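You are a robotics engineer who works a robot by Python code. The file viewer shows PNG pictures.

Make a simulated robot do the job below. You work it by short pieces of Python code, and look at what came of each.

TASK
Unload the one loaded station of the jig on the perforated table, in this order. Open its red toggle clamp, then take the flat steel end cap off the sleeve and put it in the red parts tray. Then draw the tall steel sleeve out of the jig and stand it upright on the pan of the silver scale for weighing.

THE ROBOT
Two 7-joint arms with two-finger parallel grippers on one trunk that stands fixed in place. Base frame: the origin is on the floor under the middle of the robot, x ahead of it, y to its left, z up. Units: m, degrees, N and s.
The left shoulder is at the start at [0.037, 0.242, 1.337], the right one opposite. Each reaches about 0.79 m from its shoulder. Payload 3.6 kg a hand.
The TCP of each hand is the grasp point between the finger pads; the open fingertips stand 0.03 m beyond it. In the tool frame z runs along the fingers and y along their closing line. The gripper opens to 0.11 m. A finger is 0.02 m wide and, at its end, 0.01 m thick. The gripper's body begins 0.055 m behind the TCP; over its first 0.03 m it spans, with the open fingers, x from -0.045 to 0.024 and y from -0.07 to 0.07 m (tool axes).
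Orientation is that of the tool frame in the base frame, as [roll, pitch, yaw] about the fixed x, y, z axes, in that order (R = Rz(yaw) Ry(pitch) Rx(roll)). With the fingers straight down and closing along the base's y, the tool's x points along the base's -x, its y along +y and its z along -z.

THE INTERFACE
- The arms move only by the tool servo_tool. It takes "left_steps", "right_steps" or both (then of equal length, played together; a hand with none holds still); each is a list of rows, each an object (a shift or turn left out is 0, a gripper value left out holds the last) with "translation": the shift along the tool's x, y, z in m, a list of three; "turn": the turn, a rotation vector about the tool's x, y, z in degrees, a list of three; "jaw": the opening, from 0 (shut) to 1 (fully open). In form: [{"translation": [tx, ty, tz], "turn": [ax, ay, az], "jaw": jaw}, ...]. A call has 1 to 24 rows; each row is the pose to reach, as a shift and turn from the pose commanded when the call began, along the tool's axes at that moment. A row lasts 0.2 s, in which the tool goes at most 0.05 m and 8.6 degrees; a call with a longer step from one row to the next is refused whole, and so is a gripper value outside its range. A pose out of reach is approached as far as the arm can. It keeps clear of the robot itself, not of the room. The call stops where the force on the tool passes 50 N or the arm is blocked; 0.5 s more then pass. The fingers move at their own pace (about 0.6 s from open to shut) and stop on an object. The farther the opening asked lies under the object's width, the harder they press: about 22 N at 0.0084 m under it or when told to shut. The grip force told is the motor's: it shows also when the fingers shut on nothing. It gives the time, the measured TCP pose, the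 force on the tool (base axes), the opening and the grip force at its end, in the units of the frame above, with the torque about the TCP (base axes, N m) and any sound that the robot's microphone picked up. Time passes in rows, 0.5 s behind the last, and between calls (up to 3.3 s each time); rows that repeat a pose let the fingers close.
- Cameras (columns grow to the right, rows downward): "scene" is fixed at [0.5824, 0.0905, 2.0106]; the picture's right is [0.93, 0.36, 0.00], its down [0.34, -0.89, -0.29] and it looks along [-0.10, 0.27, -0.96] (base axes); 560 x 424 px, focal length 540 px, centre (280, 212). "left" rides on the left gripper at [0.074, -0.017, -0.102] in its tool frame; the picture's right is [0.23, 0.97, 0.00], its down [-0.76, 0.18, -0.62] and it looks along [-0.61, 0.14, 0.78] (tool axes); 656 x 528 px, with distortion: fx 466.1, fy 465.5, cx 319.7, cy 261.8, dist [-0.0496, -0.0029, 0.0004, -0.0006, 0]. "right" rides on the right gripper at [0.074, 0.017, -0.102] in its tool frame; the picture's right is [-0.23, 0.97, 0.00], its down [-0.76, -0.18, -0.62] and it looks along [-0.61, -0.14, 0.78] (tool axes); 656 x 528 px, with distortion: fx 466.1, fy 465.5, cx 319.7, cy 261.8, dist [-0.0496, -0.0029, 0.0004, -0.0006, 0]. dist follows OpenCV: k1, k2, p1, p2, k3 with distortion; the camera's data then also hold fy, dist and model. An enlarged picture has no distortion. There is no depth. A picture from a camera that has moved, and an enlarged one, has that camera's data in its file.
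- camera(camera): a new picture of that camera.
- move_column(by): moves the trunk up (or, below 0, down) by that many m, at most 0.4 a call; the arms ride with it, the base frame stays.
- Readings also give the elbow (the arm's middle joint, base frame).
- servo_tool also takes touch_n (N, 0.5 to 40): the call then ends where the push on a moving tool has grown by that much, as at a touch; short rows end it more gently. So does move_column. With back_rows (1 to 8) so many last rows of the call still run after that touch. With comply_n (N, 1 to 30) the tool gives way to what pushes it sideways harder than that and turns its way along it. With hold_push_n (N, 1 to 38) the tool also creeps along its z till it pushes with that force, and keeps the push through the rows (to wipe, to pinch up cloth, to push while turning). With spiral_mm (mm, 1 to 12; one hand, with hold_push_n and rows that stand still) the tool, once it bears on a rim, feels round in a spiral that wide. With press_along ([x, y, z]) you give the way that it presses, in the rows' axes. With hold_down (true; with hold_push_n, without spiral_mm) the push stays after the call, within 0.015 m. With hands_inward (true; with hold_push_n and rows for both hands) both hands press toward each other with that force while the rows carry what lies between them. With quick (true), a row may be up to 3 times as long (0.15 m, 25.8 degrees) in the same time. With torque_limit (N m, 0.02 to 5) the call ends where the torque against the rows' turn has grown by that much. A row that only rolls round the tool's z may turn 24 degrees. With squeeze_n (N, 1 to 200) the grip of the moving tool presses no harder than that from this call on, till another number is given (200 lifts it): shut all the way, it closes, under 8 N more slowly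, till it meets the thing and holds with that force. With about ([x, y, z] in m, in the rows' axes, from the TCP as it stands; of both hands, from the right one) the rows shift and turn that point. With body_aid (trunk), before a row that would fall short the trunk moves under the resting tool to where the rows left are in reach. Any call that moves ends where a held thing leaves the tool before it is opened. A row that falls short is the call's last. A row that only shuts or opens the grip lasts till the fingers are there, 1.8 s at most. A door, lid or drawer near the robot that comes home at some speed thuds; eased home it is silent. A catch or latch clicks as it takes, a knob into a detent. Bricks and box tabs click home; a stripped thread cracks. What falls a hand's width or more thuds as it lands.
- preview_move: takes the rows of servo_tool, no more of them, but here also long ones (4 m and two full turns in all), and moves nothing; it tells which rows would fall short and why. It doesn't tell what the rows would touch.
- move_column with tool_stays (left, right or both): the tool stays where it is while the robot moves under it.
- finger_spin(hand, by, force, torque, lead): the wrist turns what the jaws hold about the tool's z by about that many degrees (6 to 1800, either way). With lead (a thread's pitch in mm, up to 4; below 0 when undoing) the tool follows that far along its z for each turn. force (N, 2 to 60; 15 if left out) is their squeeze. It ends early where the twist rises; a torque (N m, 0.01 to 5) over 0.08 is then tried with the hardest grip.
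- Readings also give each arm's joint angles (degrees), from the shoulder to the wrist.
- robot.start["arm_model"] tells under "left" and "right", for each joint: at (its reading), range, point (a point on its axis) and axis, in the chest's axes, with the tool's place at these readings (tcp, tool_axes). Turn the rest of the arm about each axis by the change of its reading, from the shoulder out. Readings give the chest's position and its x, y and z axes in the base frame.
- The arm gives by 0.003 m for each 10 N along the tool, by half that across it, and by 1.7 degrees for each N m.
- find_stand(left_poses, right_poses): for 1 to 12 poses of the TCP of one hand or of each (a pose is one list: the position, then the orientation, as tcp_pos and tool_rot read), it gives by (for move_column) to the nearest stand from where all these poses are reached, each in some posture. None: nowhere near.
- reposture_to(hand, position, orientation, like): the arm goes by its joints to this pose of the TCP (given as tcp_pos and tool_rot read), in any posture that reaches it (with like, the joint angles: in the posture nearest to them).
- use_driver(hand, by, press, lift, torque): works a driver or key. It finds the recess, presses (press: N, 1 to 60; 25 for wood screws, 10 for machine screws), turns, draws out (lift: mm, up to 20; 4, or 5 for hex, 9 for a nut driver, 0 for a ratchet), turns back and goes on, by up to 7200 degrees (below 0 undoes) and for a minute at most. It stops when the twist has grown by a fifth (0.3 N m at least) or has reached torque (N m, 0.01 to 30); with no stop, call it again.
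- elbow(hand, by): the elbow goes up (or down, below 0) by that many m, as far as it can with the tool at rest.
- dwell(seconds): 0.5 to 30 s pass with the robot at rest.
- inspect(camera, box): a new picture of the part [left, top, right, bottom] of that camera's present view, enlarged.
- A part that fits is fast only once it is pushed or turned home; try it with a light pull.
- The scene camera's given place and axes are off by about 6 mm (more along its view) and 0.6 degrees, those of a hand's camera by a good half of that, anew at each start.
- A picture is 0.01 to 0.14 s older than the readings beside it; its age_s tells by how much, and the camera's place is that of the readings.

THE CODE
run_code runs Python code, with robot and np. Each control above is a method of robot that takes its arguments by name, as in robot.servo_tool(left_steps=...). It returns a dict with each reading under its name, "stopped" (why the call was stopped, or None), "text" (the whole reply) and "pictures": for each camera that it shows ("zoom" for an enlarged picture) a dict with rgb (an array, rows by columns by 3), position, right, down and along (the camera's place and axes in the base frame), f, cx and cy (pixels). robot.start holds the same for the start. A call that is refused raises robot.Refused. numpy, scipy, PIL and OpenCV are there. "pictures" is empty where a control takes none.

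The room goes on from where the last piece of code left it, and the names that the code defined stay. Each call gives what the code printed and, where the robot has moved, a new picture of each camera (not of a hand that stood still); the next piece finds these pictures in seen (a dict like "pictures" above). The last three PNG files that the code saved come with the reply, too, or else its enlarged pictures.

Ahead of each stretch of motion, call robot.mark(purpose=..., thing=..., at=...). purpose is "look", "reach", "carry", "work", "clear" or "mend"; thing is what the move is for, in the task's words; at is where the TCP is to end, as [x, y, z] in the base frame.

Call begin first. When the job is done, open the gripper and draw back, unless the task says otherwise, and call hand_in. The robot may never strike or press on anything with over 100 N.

Request:
begin()

```text
The code runs in /workdir/runs/start0.
clock: 0.0
left_tcp_pos: [0.395, 0.4125, 1.3601]
left_tool_rot: [180.0, 0.0, -179.9]
left_wrist_force: [0.7, -0.1, 0.7]
left_wrist_torque: [0.0, 0.02, 0.01]
left_grip_width: 0.1102
left_grasp_force: 0.1
left_joint angles: [149.6, 63.8, -125.0, 94.7, 163.9, -134.1, 76.6]
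left_elbow: [0.1375, 0.5125, 1.4594]
right_tcp_pos: [0.4108, -0.0022, 1.3753]
right_tool_rot: [180.0, -0.1, 179.9]
right_wrist_force: [-1.0, 0.2, -0.2]
right_wrist_torque: [-0.01, 0.0, 0.0]
right_grip_width: 0.1097
right_grasp_force: 0.0
right_joint angles: [129.8, 9.0, -98.2, 79.4, -92.8, 116.9, -149.8]
right_elbow: [0.2848, -0.2619, 1.5219]
trunk travel left (down, up): [-0.451, 0.312]
chest position: [0.0174, 0.0003, 1.3389]
chest axes: [[0.9989, 0.0002, -0.0466], [-0.0002, 1.0, -0.0002], [0.0466, 0.0002, 0.9989]]
at 0 s; pictures: scene, right, left
```

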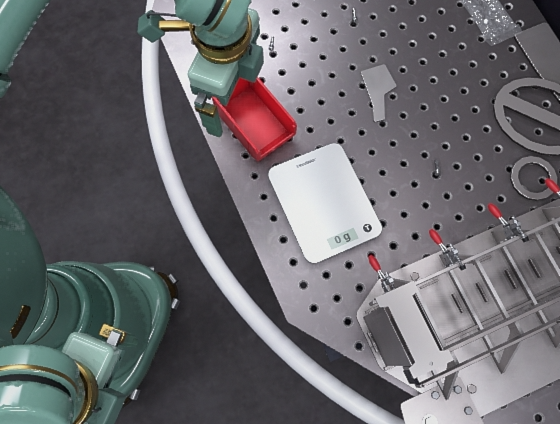

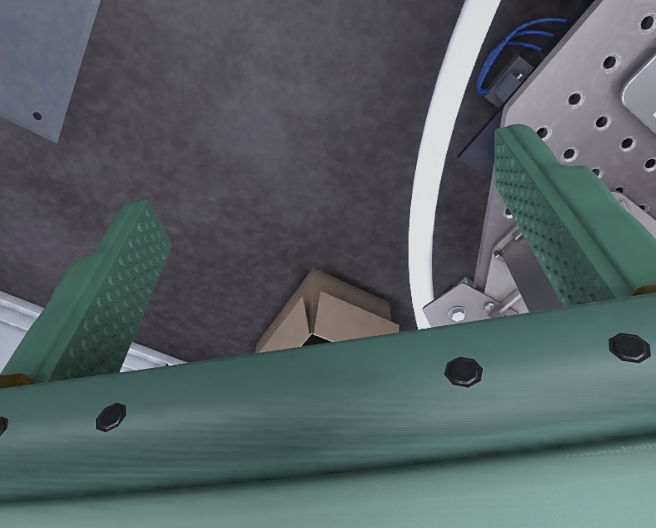

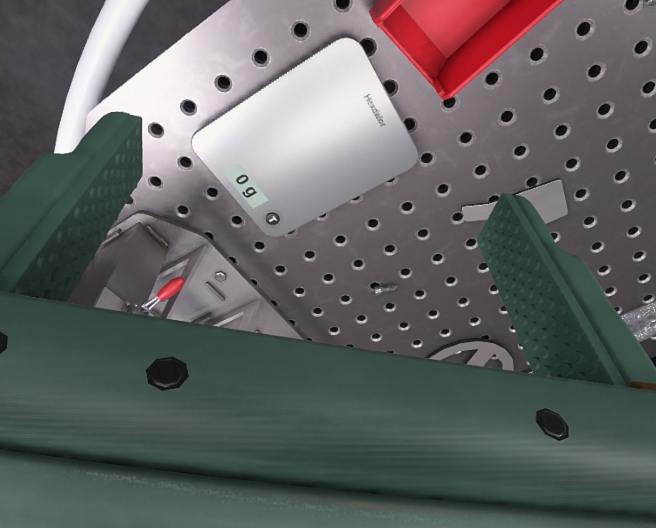

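```python
from PIL import Image
print(robot.start.keys())
for k,v in robot.start['pictures'].items():
    print(k,{a:(b if a!='rgb' else b.shape) for a,b in v.items()})
print(robot.start['arm_model'])
r=robot.inspect(camera='scene',box=[340,200,560,424]); Image.fromarray(r['pictures']['zoom']['rgb']).save('a.png'); print(r['text'])
r=robot.inspect(camera='scene',box=[345,245,465,365]); Image.fromarray(r['pictures']['zoom']['rgb']).save('b.png')
r=robot.inspect(camera='scene',box=[420,150,560,290]); Image.fromarray(r['pictures']['zoom']['rgb']).save('c.png')
```

```text
dict_keys(['stopped', 'text', 'clock', 'left_tcp_pos', 'left_tool_rot', 'left_wrist_force', 'left_wrist_torque', 'left_grip_width', 'left_grasp_force', 'left_joint angles', 'left_elbow', 'right_tcp_pos', 'right_tool_rot', 'right_wrist_force', 'right_wrist_torque', 'right_grip_width', 'right_grasp_force', 'right_joint angles', 'right_elbow', 'trunk travel left (down, up)', 'chest position', 'chest axes', 'pictures', 'arm_model'])
scene {'position': array([0.5824, 0.0905, 2.0106]), 'right': array([0.9333, 0.359 , 0.    ]), 'down': array([ 0.344 , -0.8943, -0.2863]), 'along': array([-0.1028,  0.2672, -0.9581]), 'f': 539.6, 'cx': 280.0, 'cy': 212.0, 'age_s': 0.107, 'rgb': (424, 560, 3)}
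right {'position': array([0.3362, 0.0155, 1.4767]), 'right': array([2.282e-01, 9.737e-01, 3.000e-04]), 'down': array([ 0.7618, -0.1787,  0.6227]), 'along': array([ 0.6063, -0.1419, -0.7825]), 'f': 466.1, 'cx': 319.7, 'cy': 261.8, 'fy': 465.5, 'dist': array([-0.0496, -0.0029,  0.0004, -0.0006,  0.    ]), 'model': 'radial', 'age_s': 0.129, 'rgb': (528, 656, 3)}
left {'position': array([0.3196, 0.3939, 1.4626]), 'right': array([-2.281e-01,  9.736e-01,  4.000e-04]), 'down': array([0.7609, 0.1781, 0.624 ]), 'along': array([ 0.6075,  0.1426, -0.7814]), 'f': 466.1, 'cx': 319.7, 'cy': 261.8, 'fy': 465.5, 'dist': array([-0.0496, -0.0029,  0.0004, -0.0006,  0.    ]), 'model': 'radial', 'age_s': 0.124, 'rgb': (528, 656, 3)}
{'left': {'at': [149.62, 63.85, -125.0, 94.71, 163.86, -134.12, 76.61], 'range': [[-66.0, 170.0], [-23.0, 147.0], [-147.0, 147.0], [2.0, 144.0], [-164.0, 164.0], [-164.0, 164.0], [-172.0, 172.0]], 'point': [[0.0194, 0.1734, 0.0003], [0.0194, 0.2415, 0.0003], [0.0403, 0.3255, 0.0359], [0.1142, 0.511, 0.129], [0.2007, 0.4962, 0.1697], [0.3662, 0.4113, 0.2308], [0.3688, 0.4113, 0.1759]], 'axis': [[0.0, -1.0, -0.0002], [-0.8629, -0.0001, 0.5054], [-0.2228, -0.8976, -0.3805], [0.4466, 0.253, -0.8582], [-0.8454, 0.4336, -0.3121], [-0.8648, -0.2017, 0.4598], [-0.0473, -0.0002, 0.9989]], 'slides': [False, False, False, False, False, False, False], 'tcp': [0.3752, 0.4114, 0.041], 'tool_axes': [[-0.9989, -0.0013, -0.0473], [-0.0013, 1.0, 0.0001], [0.0473, 0.0002, -0.9989]]}, 'right': {'at': [129.77, 9.03, -98.25, 79.39, -92.81, 116.89, -149.83], 'range': [[-66.0, 170.0], [-23.0, 147.0], [-147.0, 147.0], [2.0, 144.0], [-164.0, 164.0], [-164.0, 164.0], [-172.0, 172.0]], 'point': [[0.0195, -0.1739, 0.0002], [0.0195, -0.242, 0.0002], [0.0905, -0.2567, 0.0594], [0.2624, -0.2624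, 0.1971], [0.315, -0.1863, 0.225], [0.383, -0.0038, 0.2457], [0.3855, -0.0038, 0.1908]], 'axis': [[0.0, -1.0, -0.0002], [0.64, 0.0002, -0.7684], [0.7589, -0.157, 0.632], [-0.6161, 0.1415, 0.7749], [0.3472, 0.9318, 0.1058], [-0.4117, 0.7491, -0.5189], [0.0459, 0.0009, -0.9989]], 'slides': [False, False, False, False, False, False, False], 'tcp': [0.3917, -0.0037, 0.0559], 'tool_axes': [[-0.9989, 0.0001, -0.0459], [0.0001, 1.0, 0.0009], [0.0459, 0.0009, -0.9989]]}}
1.89 times; it has an f, cx and cy of its own
at 0 s; pictures: a.png, b.png, c.png
```

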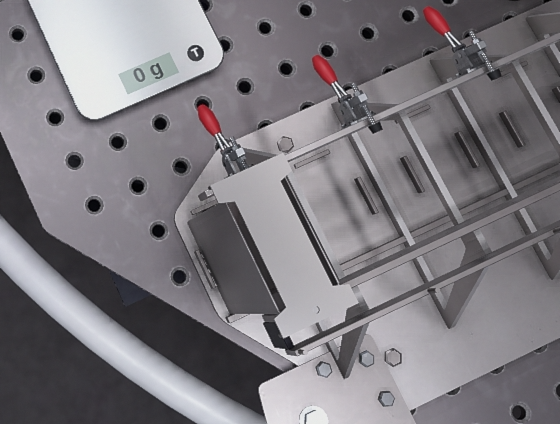

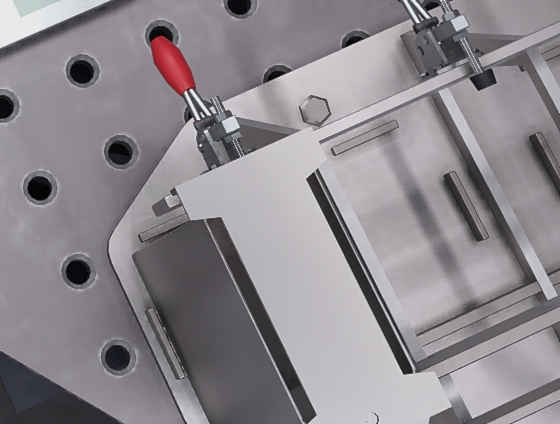

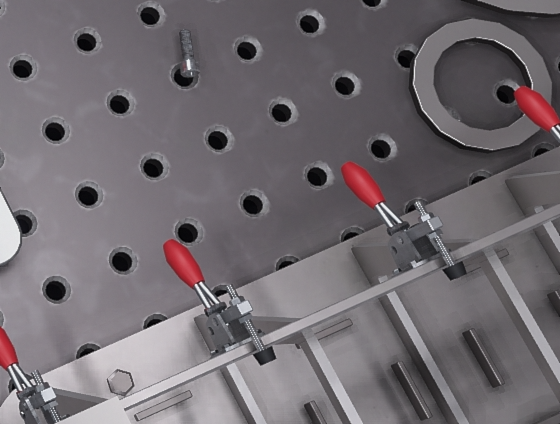

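```python
def Z(cam,box,name,scale=1):
    r=robot.inspect(camera=cam,box=box); p=r['pictures']['zoom']
    im=Image.fromarray(p['rgb'])
    if scale!=1: im=im.resize((int(im.width*scale),int(im.height*scale)),Image.LANCZOS)
    im.save(name); return p
z1=Z('scene',[355,250,425,303],'a.png',2)
z2=Z('left',[90,200,250,330],'b.png',1.5)
z3=Z('right',[420,180,620,340],'c.png',1.5)
for z in (z1,z2,z3): print({a:(b if a!='rgb' else b.shape) for a,b in z.items()})
```

```text
{'position': array([0.5824, 0.0905, 2.0106]), 'right': array([0.9333, 0.359 , 0.    ]), 'down': array([ 0.344 , -0.8943, -0.2863]), 'along': array([-0.1028,  0.2672, -0.9581]), 'f': 4316.5, 'cx': -600.0, 'cy': -304.0, 'age_s': 0.107, 'rgb': (424, 560, 3)}
{'position': array([0.3196, 0.3939, 1.4626]), 'right': array([-2.281e-01,  9.736e-01,  4.000e-04]), 'down': array([0.7609, 0.1781, 0.624 ]), 'along': array([ 0.6075,  0.1426, -0.7814]), 'f': 1863.4, 'cx': 932.3, 'cy': 250.9, 'age_s': 0.124, 'rgb': (527, 656, 3)}
{'position': array([0.3362, 0.0155, 1.4767]), 'right': array([2.282e-01, 9.737e-01, 3.000e-04]), 'down': array([ 0.7618, -0.1787,  0.6227]), 'along': array([ 0.6063, -0.1419, -0.7825]), 'f': 1473.5, 'cx': -318.2, 'cy': 269.6, 'age_s': 0.129, 'rgb': (527, 656, 3)}
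at 0 s; pictures: a.png, b.png, c.png
```

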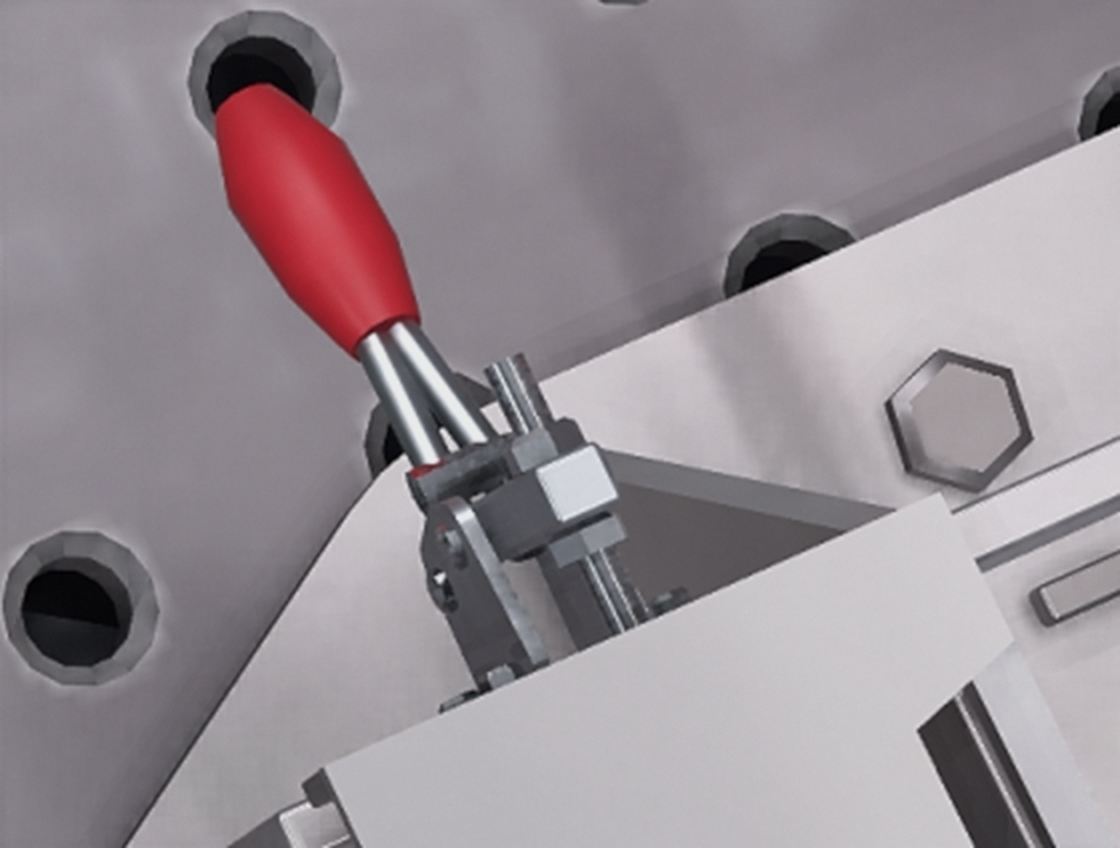

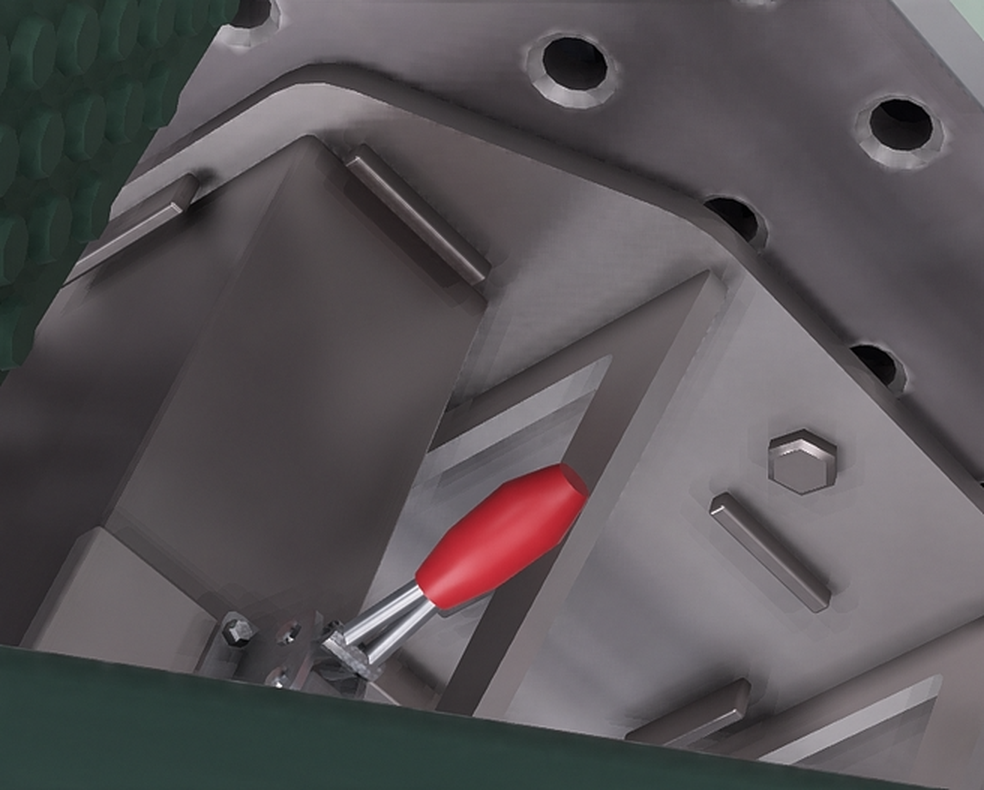

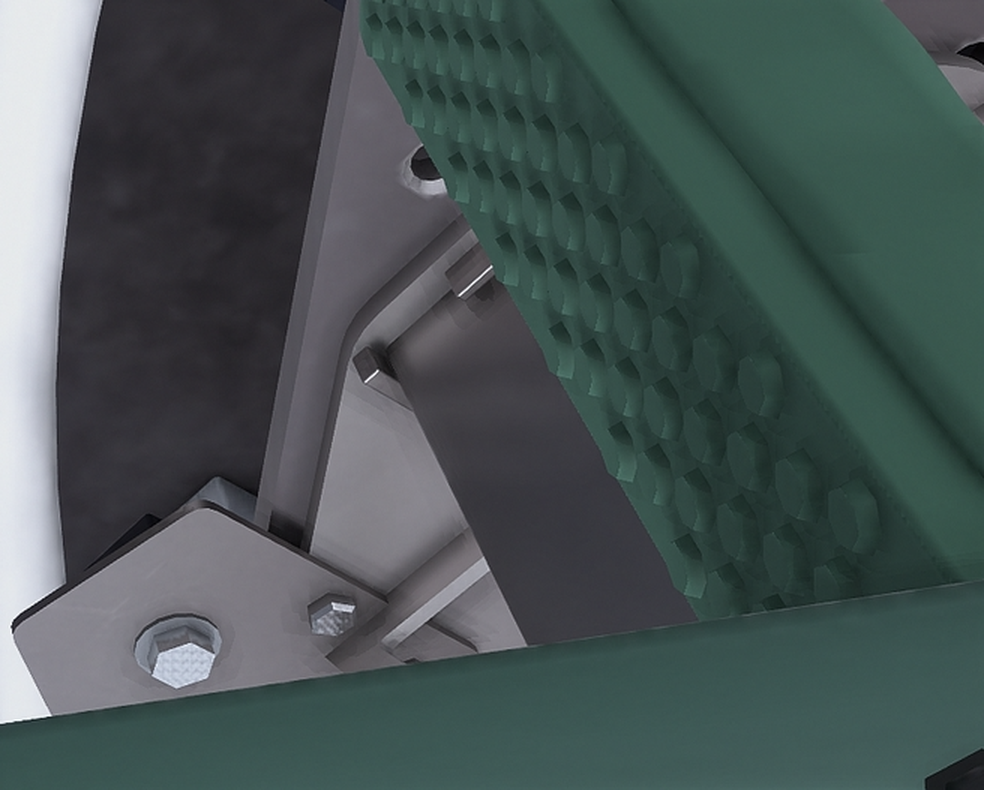

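```python
import cv2
from scipy.spatial.transform import Rotation as Rot
np.set_printoptions(precision=4,suppress=True)
def ray(p,u,v,s=1):
    if s!=1: u=(u+0.5)/s-0.5; v=(v+0.5)/s-0.5
    if 'dist' in p:
        K=np.array([[p['f'],0,p['cx']],[0,p['fy'],p['cy']],[0,0,1]])
        x,y=cv2.undistortPoints(np.array([[[u,v]]],float),K,np.array(p['dist'])).ravel()
    else: x=(u-p['cx'])/p['f']; y=(v-p['cy'])/p['f']
    d=x*np.array(p['right'])+y*np.array(p['down'])+np.array(p['along'])
    return np.array(p['position']),d/np.linalg.norm(d)
def tri(*rs):
    A=np.zeros((3,3));b=np.zeros(3)
    for o,d in rs:
        M=np.eye(3)-np.outer(d,d);A+=M;b+=M@o
    X=np.linalg.solve(A,b)
    return X,[round(float(np.linalg.norm(np.cross(X-o,d))),4) for o,d in rs]
def onz(r,z):
    o,d=r; return o+d*(z-o[2])/d[2]
def proj(p,X):
    X=np.atleast_2d(X)-p['position']; x=X@p['right']/(X@p['along']); y=X@p['down']/(X@p['along'])
    if 'dist' in p:
        k1,k2,p1,p2,k3=p['dist']; r2=x*x+y*y; f=1+k1*r2+k2*r2*r2
        x,y=x*f+2*p1*x*y+p2*(r2+2*x*x), y*f+p1*(r2+2*y*y)+2*p2*x*y
    return np.c_[p['f']*x+p['cx'],p.get('fy',p['f'])*y+p['cy']]
print('handle tip',tri(ray(z1,243,97,2),ray(z2,574,481,1.5)))
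print('handle red base',tri(ray(z1,388,335,2),ray(z2,428,594,1.5)))
print('handle cross',tri(ray(z1,455,470,2),ray(z2,350,655,1.5)))
print('hex bolt',tri(ray(z1,968,425,2),ray(z2,802,467,1.5)))
print('hole',tri(ray(z1,81,607,2),ray(z2,571,70,1.5)))
print('hole2',tri(ray(z1,265,85,2),ray(z2,899,131,1.5)))
S0=robot.start['pictures']
s1=Z('scene',[350,270,450,400],'a.png',2)
s2=Z('scene',[200,60,400,280],'b.png',2)
s3=Z('left',[170,0,580,250],'c.png',1.5)
```

```text
handle tip (array([0.6581, 0.3272, 1.0975]), [0.0002, 0.0002])
handle red base (array([0.6796, 0.3058, 1.1085]), [0.0005, 0.0005])
handle cross (array([0.6903, 0.2939, 1.1149]), [0.0013, 0.0013])
hex bolt (array([0.7645, 0.3547, 0.9648]), [0.0004, 0.0004])
hole (array([0.671 , 0.2958, 0.9577]), [0.0, 0.0])
hole2 (array([0.6716, 0.3656, 0.9566]), [0.0003, 0.0003])
at 0 s; pictures: a.png, b.png, c.png
```

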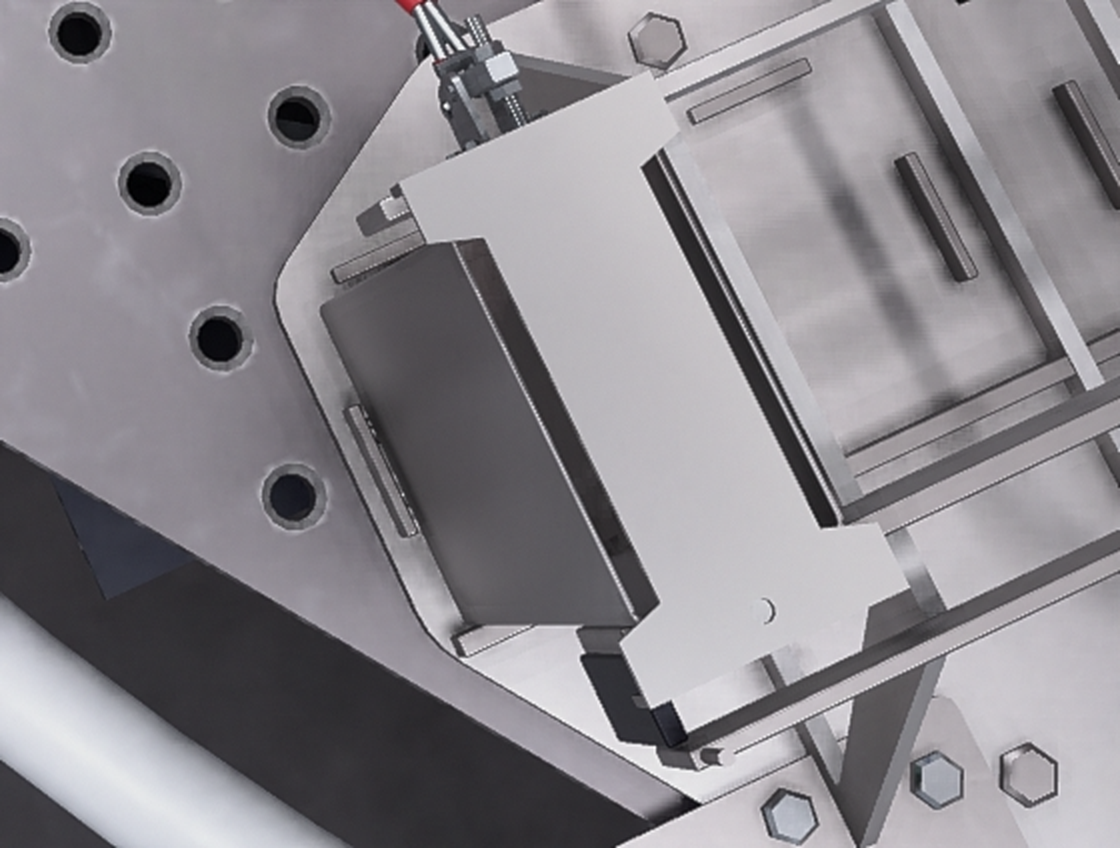

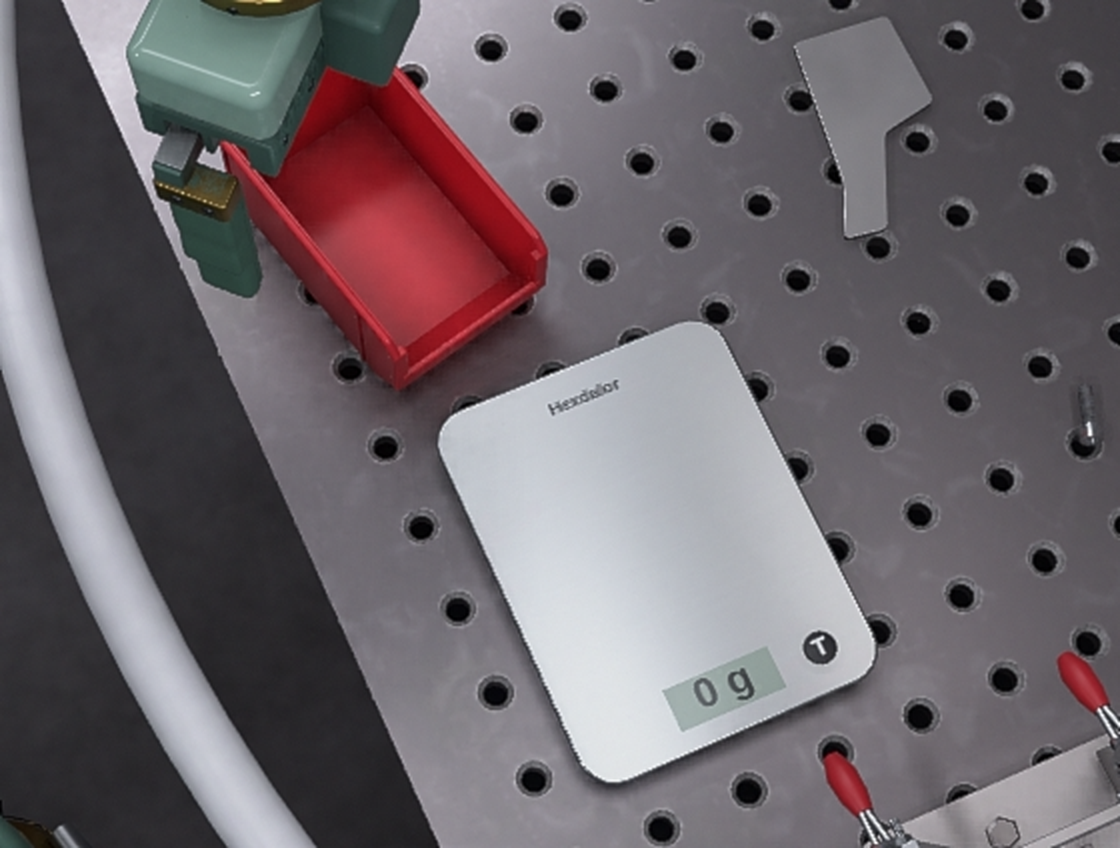

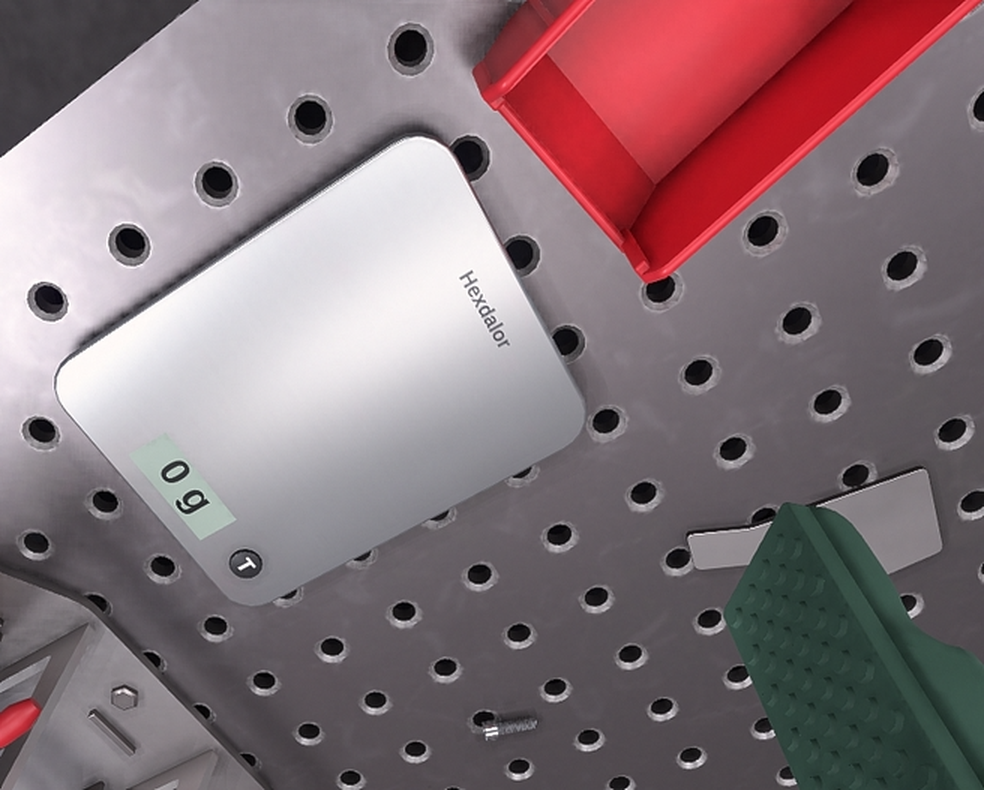

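```python
T=lambda *a: print(a[0],*tri(*a[1:]))
T('T button',ray(s2,820,647,2),ray(s3,246,563,1.5))
T('disp c1',ray(s2,663,690,2),ray(s3,165,433,1.5))
T('disp c2',ray(s2,769,647,2),ray(s3,236,518,1.5))
T('disp c3',ray(s2,785,686,2),ray(s3,201,540,1.5))
T('H',ray(s2,552,409,2),ray(s3,467,275,1.5))
T('r',ray(s2,617,384,2),ray(s3,503,346,1.5))
T('tray floor corner',ray(s2,510,276,2),ray(s3,654,184,1.5))
T('tray front corner L',ray(s2,402,388,2),ray(s3,495,108,1.5))
T('tray front corner R',ray(s2,543,285,2),ray(s3,648,282,1.5))
T('plate corner',ray(s2,845,238,2),ray(s3,688,534,1.5))
T('plate corner',ray(s2,795,46,2),ray(s3,926,468,1.5))
for n,(a,b) in {'h1':((385,447),(310,117)),'h2':((349,368),(410,47)),'h3':((421,526),(216,184)),'h4':((534,778),(47,301)),'h5':((717,311),(605,422)),'h6':((598,268),(763,232))}.items():
    T(n,ray(s2,*a,2),ray(s3,*b,1.5))
T('sleeve bottom corner',ray(s1,322,308,2),ray(z2,308,135,1.5))
T('stop',ray(s1,333,277,2),ray(z2,352,160,1.5))
T('stop2',ray(s1,353,408,2),ray(z2,180,205,1.5))
a=Z('scene',[385,330,455,400],'a.png',2)
b=Z('scene',[425,215,485,275],'b.png',2)
c=Z('scene',[480,190,540,250],'c.png',2)
```

```text
T button [0.6445 0.4103 0.9751] [0.0008, 0.0008]
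disp c1 [0.5766 0.359  0.9784] [0.0007, 0.0007]
disp c2 [0.6198 0.4011 0.9729] [0.0013, 0.0013]
disp c3 [0.6344 0.3844 0.9765] [0.0002, 0.0002]
H [0.4697 0.4813 0.979 ] [0.0018, 0.0018]
r [0.4972 0.5071 0.9789] [0.0018, 0.0018]
tray floor corner [0.4187 0.5532 0.9604] [0.0021, 0.0021]
tray front corner L [0.3966 0.4644 0.9943] [0.0048, 0.0048]
tray front corner R [0.4449 0.5448 1.0023] [0.0061, 0.0061]
plate corner [0.5844 0.6446 0.9547] [0.0018, 0.0018]
plate corner [0.5198 0.7526 0.95  ] [0.0017, 0.0017]
h1 [0.4077 0.4012 1.0596] [0.0041, 0.0041]
h2 [0.3782 0.4283 1.0722] [0.0046, 0.0046]
h3 [0.4381 0.3725 1.0521] [0.0036, 0.0036]
h4 [0.5305 0.296  0.9624] [0.0006, 0.0006]
h5 [0.532  0.576  0.9558] [0.0024, 0.0024]
h6 [0.4495 0.647  0.8371] [0.0114, 0.0114]
sleeve bottom corner [0.6944 0.2436 0.966 ] [0.0002, 0.0002]
stop [0.6945 0.2533 0.9708] [0.0011, 0.0011]
stop2 [0.7112 0.2191 0.9754] [0.001, 0.001]
at 0 s; pictures: a.png, b.png, c.png
```

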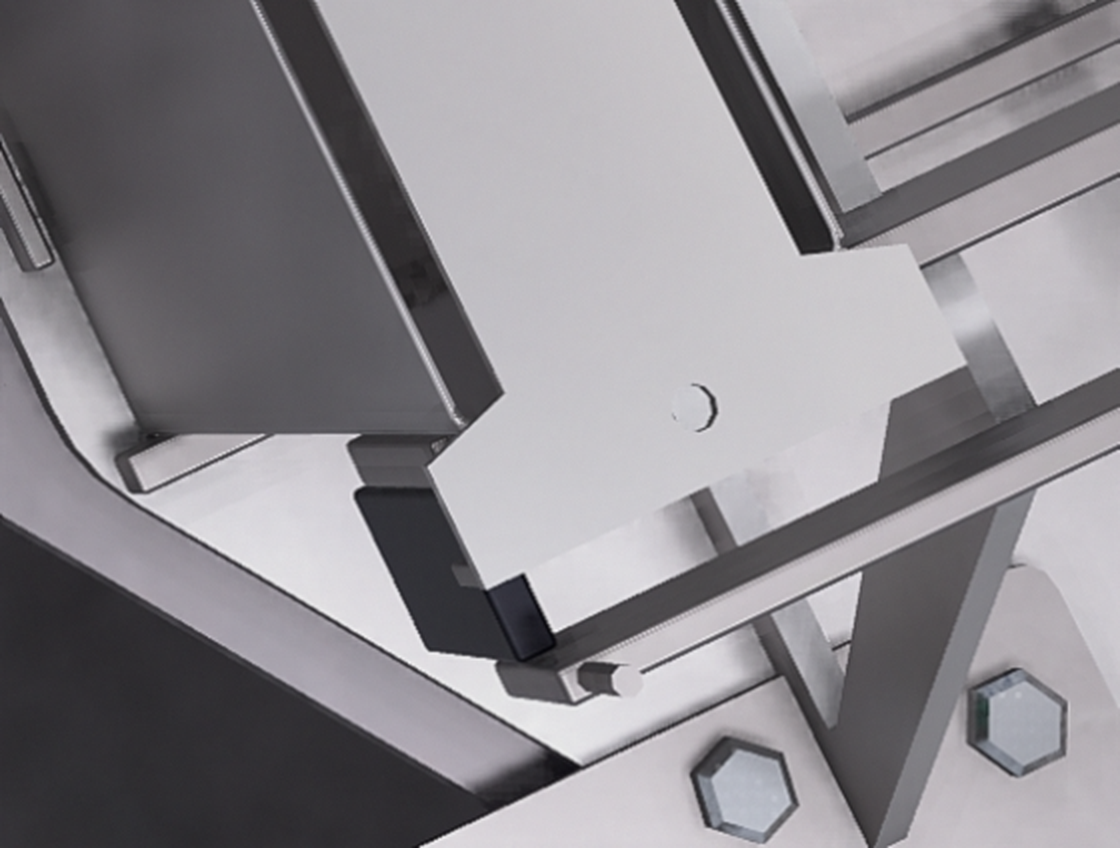

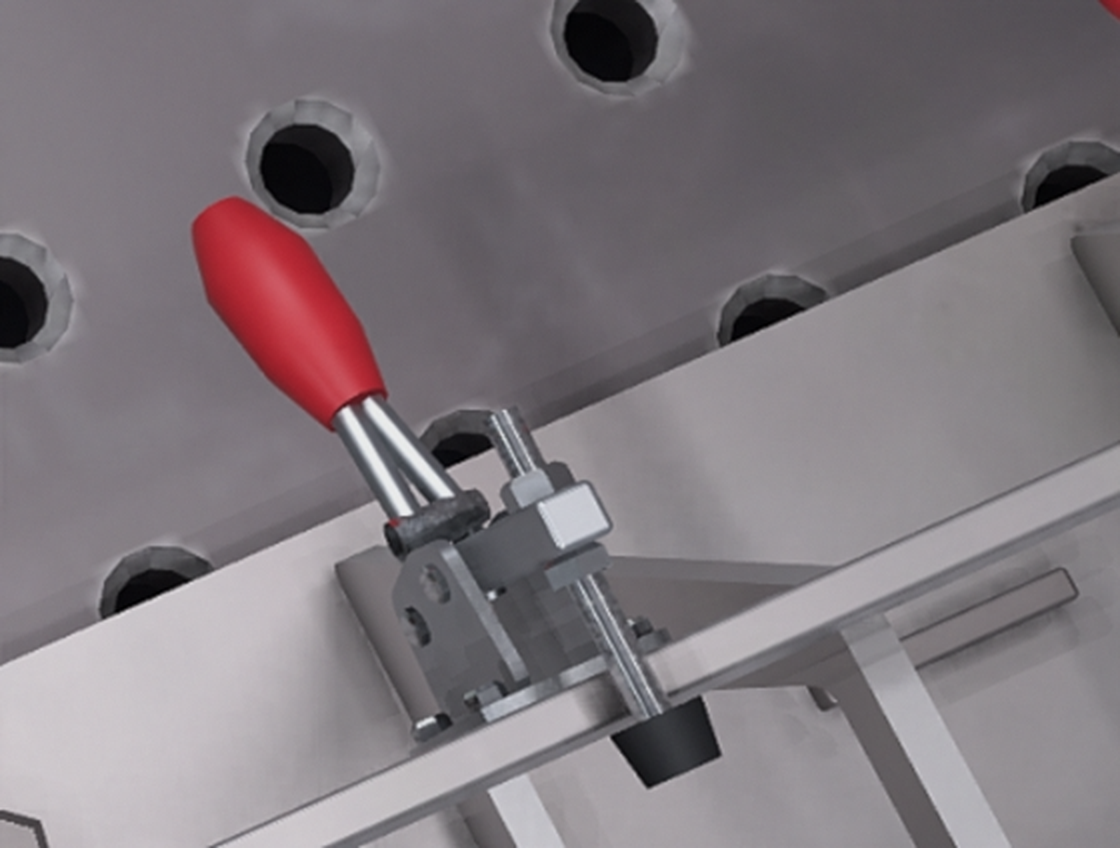

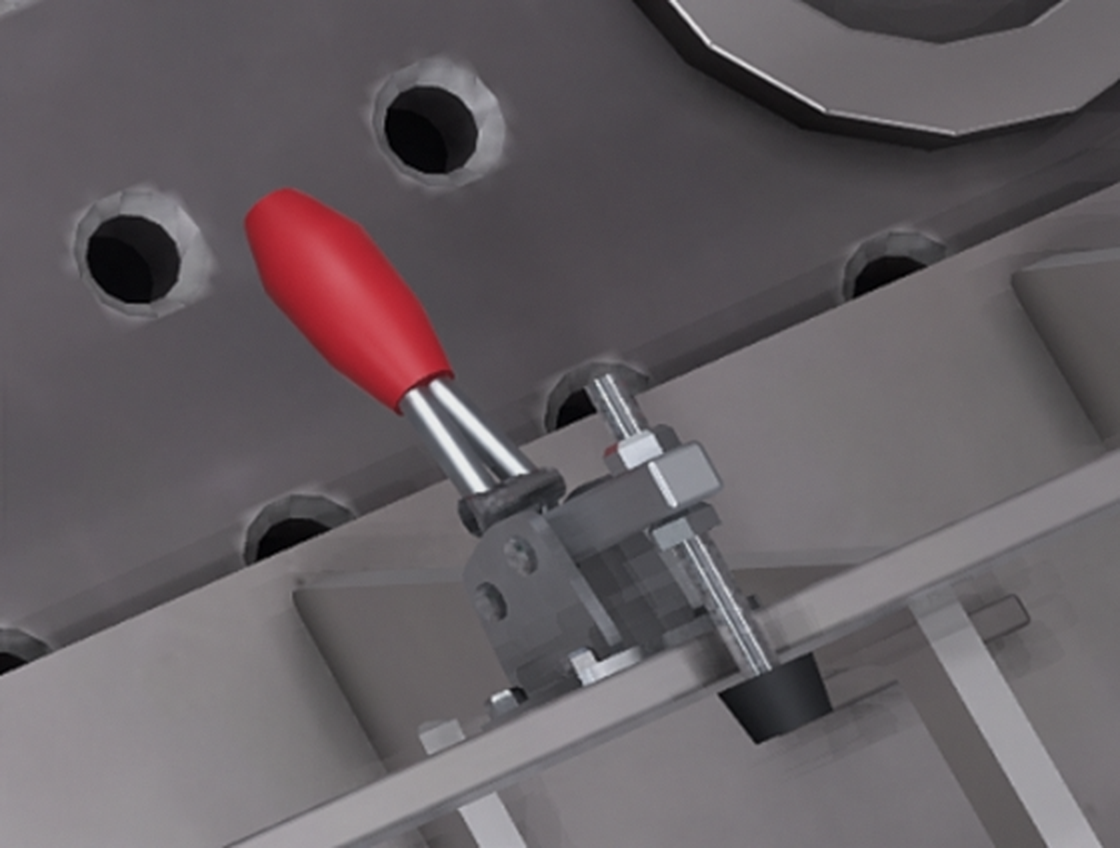

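```python
def mosaic(cam,k=4):
    # undistorted enlarged mosaic
    p0=robot.camera(camera=cam)['pictures'][cam]
    H,W=p0['rgb'].shape[:2]
    out=np.zeros((H*k,W*k,3),np.uint8); f=p0['f']*k; cx=(p0['cx'])*k; cy=(p0['cy'])*k
    for i in range(k):
        for j in range(k):
            z=robot.inspect(camera=cam,box=[W*i/k,H*j/k,W*(i+1)/k,H*(j+1)/k])['pictures']['zoom']
            s=f/z['f']; M=np.array([[s,0,cx-s*z['cx']],[0,s,cy-s*z['cy']]])
            w=cv2.warpAffine(z['rgb'],M,(W*k,H*k)); m=cv2.warpAffine(np.ones(z['rgb'].shape[:2],np.uint8)*255,M,(W*k,H*k))>250
            out[m]=w[m]
    q={a:z[a] for a in ('position','right','down','along')}; q.update(f=f,cx=cx,cy=cy,rgb=out); return q
MS=mosaic('scene',4); ML=mosaic('left',2)
def holes(p,amin,amax,thr=45):
    g=cv2.cvtColor(p['rgb'],cv2.COLOR_RGB2GRAY); g=cv2.GaussianBlur(g,(0,0),1)
    m=(g<thr).astype(np.uint8)
    cs,_=cv2.findContours(m,cv2.RETR_EXTERNAL,cv2.CHAIN_APPROX_NONE); out=[]
    for c in cs:
        A=cv2.contourArea(c)
        if amin<A<amax and len(c)>8:
            (x,y),(a,b),t=cv2.fitEllipse(c)
            if abs(A/(np.pi*a*b/4)-1)<0.04 and min(a,b)/max(a,b)>0.55: out.append((x,y,max(a,b)))
    return np.array(out)
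hs=holes(MS,300,900); hl=holes(ML,120,900)
for p,h,n in((MS,hs,'a.png'),(ML,hl,'b.png')):
    im=p['rgb'].copy()
    for x,y,a in h: cv2.circle(im,(int(x),int(y)),int(a),(0,255,0),2)
    Image.fromarray(im).resize((1120,int(1120*im.shape[0]/im.shape[1]))).save(n)
print(len(hs),len(hl))
```

```text
91 46
at 0 s; pictures: a.png, b.png
```

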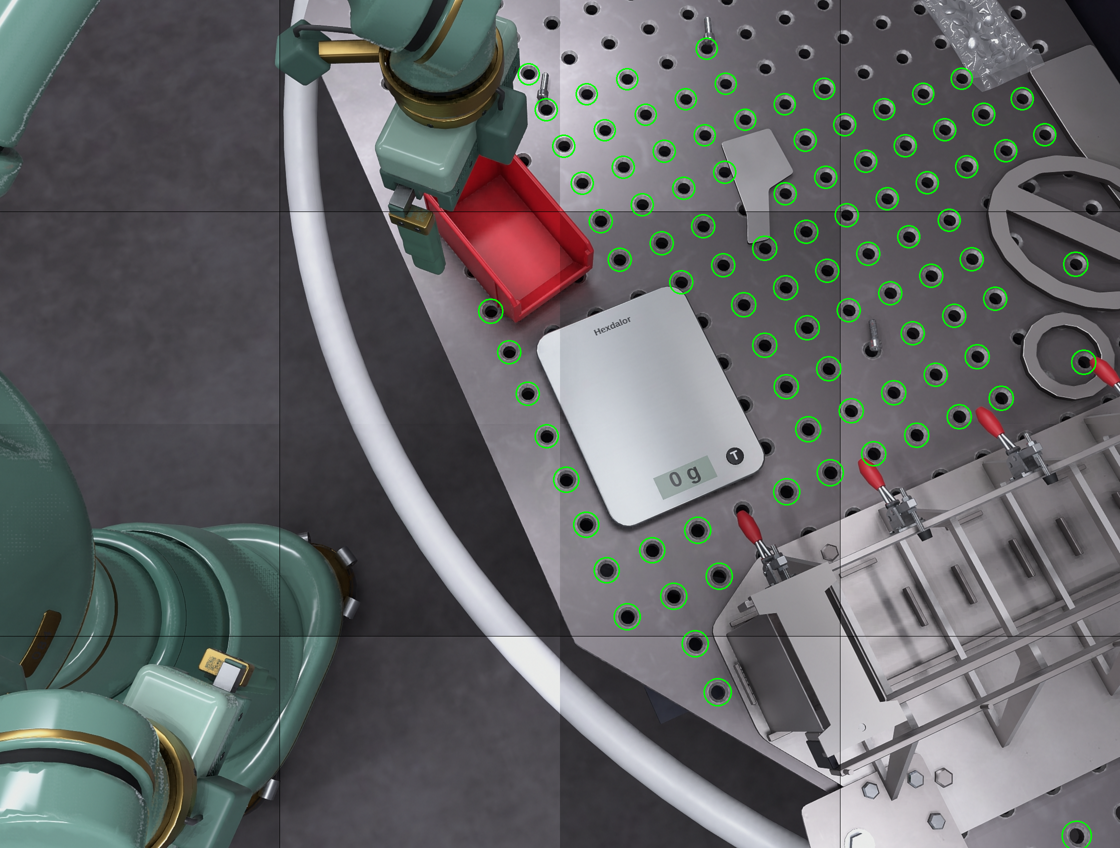

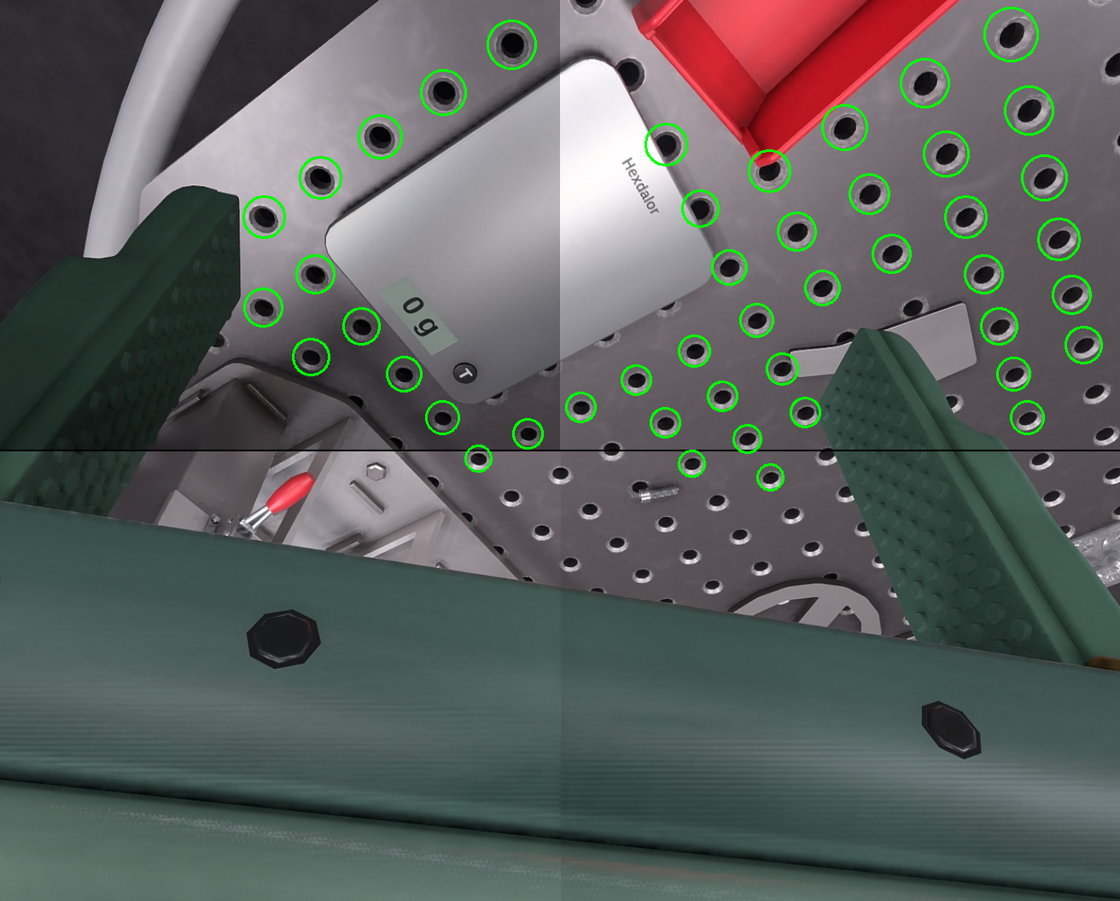

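```python
from scipy.optimize import least_squares
MR=mosaic('right',2); hr=holes(MR,120,900)
def ray(p,u,v,s=1):
    u=(u+0.5)/s; v=(v+0.5)/s
    if 'dist' in p:
        K=np.array([[p['f'],0,p['cx']],[0,p['fy'],p['cy']],[0,0,1]])
        x,y=cv2.undistortPoints(np.array([[[u,v]]],float),K,np.array(p['dist'])).ravel()
    else: x=(u-p['cx'])/p['f']; y=(v-p['cy'])/p['f']
    d=x*np.array(p['right'])+y*np.array(p['down'])+np.array(p['along'])
    return np.array(p['position']),d/np.linalg.norm(d)
def corr(p,c):
    # c: 3 translation (cam axes), 3 rotvec (cam axes)
    R=np.c_[p['right'],p['down'],p['along']]; U,_,V=np.linalg.svd(R); R=U@V
    q=dict(p); q['position']=np.array(p['position'])+R@c[:3]; R2=R@Rot.from_rotvec(c[3:]).as_matrix()
    q['right'],q['down'],q['along']=R2.T; return q
def gridpts(g,ij):
    c,s=np.cos(g[3]),np.sin(g[3]); ij=np.atleast_2d(ij)*g[4]
    return np.c_[g[0]+c*ij[:,0]-s*ij[:,1],g[1]+s*ij[:,0]+c*ij[:,1],np.full(len(ij),g[2])]
def assign(p,h,g):
    X=np.array([onz(ray(p,x,y),g[2]) for x,y,_ in h]); c,s=np.cos(g[3]),np.sin(g[3])
    d=X[:,:2]-g[:2]; ij=np.c_[c*d[:,0]+s*d[:,1],-s*d[:,0]+c*d[:,1]]/g[4]
    return np.round(ij),ij-np.round(ij)
g=np.array([0.671,0.2958,0.956,np.radians(44.5),0.05])
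obs=[]
for k,(p,h) in enumerate(((MS,hs),(ML,hl),(MR,hr))):
    ij,e=assign(p,h,g); ok=np.abs(e).max(1)<0.35; print(k,ok.sum(),len(ok),e[ok].mean(0),e[ok].std(0))
    obs.append((k,p,h[ok,:2]+0.5,ij[ok]))
sig=[np.array([.006,.006,.009,.006,.006,.006])*0.8,np.array([.003,.003,.004,.0035,.0035,.0035])*.8,np.array([.003,.003,.004,.0035,.0035,.0035])*.8]
def res(x):
    gg=x[:5]; r=[[(gg[4]-0.05)/0.0005]]
    for k,p,uv,ij in obs:
        r.append(((proj(corr(p,x[5+6*k:11+6*k]),gridpts(gg,ij))-uv)/0.7).ravel())
    for k in range(3): r.append(x[5+6*k:11+6*k]/sig[k])
    return np.concatenate(r)
sol=least_squares(res,np.r_[g,np.zeros(18)],loss='soft_l1',x_scale=0.001)
G=sol.x[:5]; C={n:sol.x[5+6*k:11+6*k] for k,n in enumerate(('scene','left','right'))}
print(G,np.degrees(G[3]),C,np.sqrt(np.mean(sol.fun**2)))
print(np.sqrt(np.diag(np.linalg.inv(sol.jac.T@sol.jac))))
```

```text
0 91 91 [-0.0407 -0.0444] [0.0366 0.0252]
1 46 46 [-0.109  -0.0515] [0.0675 0.0465]
2 7 7 [ 0.0479 -0.1879] [0.0859 0.022 ]
[0.6783 0.2915 0.9555 0.7767 0.0497] 44.499942232415144 {'scene': array([-0.0015, -0.0058, -0.0057, -0.0105,  0.0055, -0.0011]), 'left': array([-0.0001,  0.0015, -0.0014, -0.0099, -0.0082,  0.0093]), 'right': array([-0.0005, -0.0013,  0.0121,  0.0007,  0.0129, -0.0085])} 0.8678236433043698
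[0.0037 0.0026 0.0055 0.0044 0.0004 0.0029 0.0028 0.0053 0.0007 0.0014
 0.0043 0.0022 0.0023 0.0032 0.0013 0.003  0.0035 0.0023 0.0022 0.0034
 0.0027 0.005  0.0037]
at 0 s; pictures: 038_zoom.png, 039_zoom.png, 040_zoom.png
```

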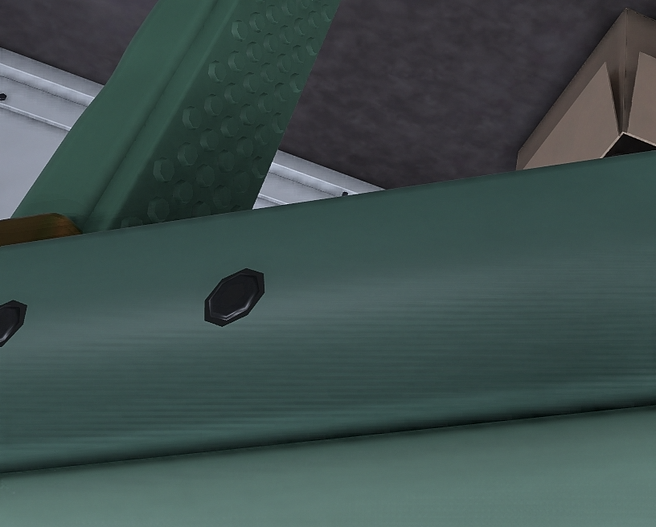

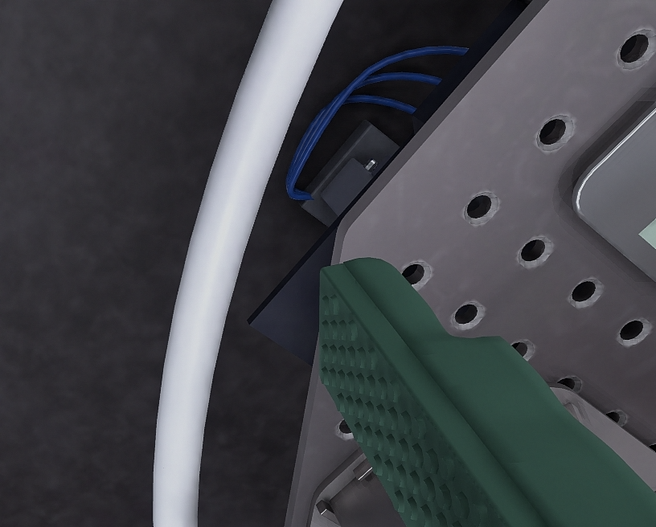

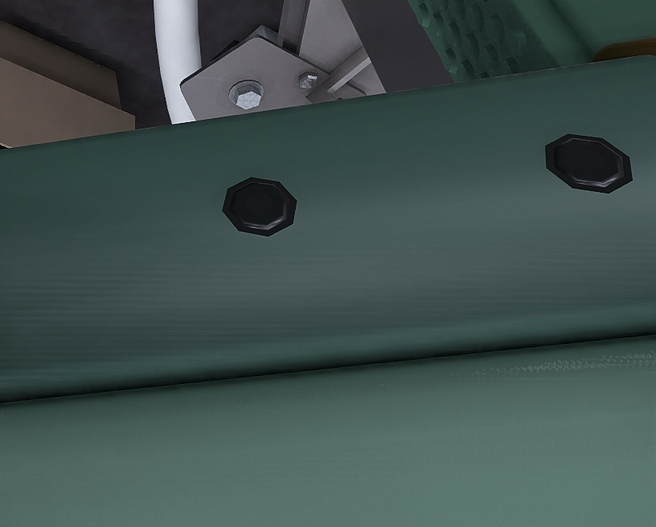

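```python
th=G[3]; U=np.array([np.cos(th),np.sin(th),0]); V=np.array([-np.sin(th),np.cos(th),0]); W=np.array([0,0,1.])
O=np.array([0.70,0.29,0])
J=lambda X: np.array([(X-O)@U,(X-O)@V,X[2]])
B=lambda u,v,z: O+u*U+v*V+z*W
cs=lambda p: corr(p,C['scene']); cl=lambda p: corr(p,C['left']); cr=lambda p: corr(p,C['right'])
def TJ(n,*rs):
    X,e=tri(*rs); print(n,X,'J',J(X),e); return X
Z1,Z2,Z3,S1,S2,S3=cs(z1),cl(z2),cr(z3),cs(s1),cs(s2),cl(s3)
A_,B_,C_=cs(a),cs(b),cs(c)
TJ('handle tip',ray(Z1,243,97,2),ray(Z2,574,481,1.5))
TJ('handle red base',ray(Z1,388,335,2),ray(Z2,428,594,1.5))
TJ('handle cross',ray(Z1,455,470,2),ray(Z2,350,655,1.5))
TJ('pivot hole low',ray(Z1,443,588,2),ray(Z2,290,633,1.5))
TJ('pivot hole up',ray(Z1,452,545,2),ray(Z2,279,680,1.5))
TJ('bolt',ray(Z1,455,703,2),ray(Z2,236,631,1.5))
TJ('hex bolt',ray(Z1,968,425,2),ray(Z2,802,467,1.5))
TJ('sleeve bottom corner',ray(S1,322,308,2),ray(Z2,308,135,1.5))
TJ('sleeve bottom corner far',ray(S1,466,622,2),ray(Z3,390,350,1.5))
TJ('stop',ray(S1,333,277,2),ray(Z2,352,160,1.5))
TJ('stop far',ray(A_,140,490,2),ray(Z3,365,381,1.5))
TJ('T button',ray(S2,820,647,2),ray(S3,246,563,1.5))
TJ('H',ray(S2,552,409,2),ray(S3,467,275,1.5))
TJ('r',ray(S2,617,384,2),ray(S3,503,346,1.5))
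TJ('tray floor corner',ray(S2,510,276,2),ray(S3,654,184,1.5))
# sleeve's vertical edges: intersect top corner ray with the vertical through the bottom corner
for nm,bot,top in(('near',ray(S1,322,308,2),ray(S1,455,241,2)),('far',ray(A_,140,432,2),ray(A_,462,428,2))):
    Xb=onz(bot,0.966); print(nm,J(Xb),[ (z,J(onz(top,z))[:2]) for z in (1.15,1.16,1.17,1.18,1.19,1.2)])
```

```text
Traceback (most recent call last):
  File "code7", line 10, in <module>
    A_,B_,C_=cs(a),cs(b),cs(c)
             ~~^^^
  File "code7", line 6, in <lambda>
    cs=lambda p: corr(p,C['scene']); cl=lambda p: corr(p,C['left']); cr=lambda p: corr(p,C['right'])
                 ~~~~^^^^^^^^^^^^^^
  File "code6", line 14, in corr
    R=np.c_[p['right'],p['down'],p['along']]; U,_,V=np.linalg.svd(R); R=U@V
            ~^^^^^^^^^
IndexError: invalid index to scalar variable.
at 0 s; pictures: none, as the robot has not moved
```

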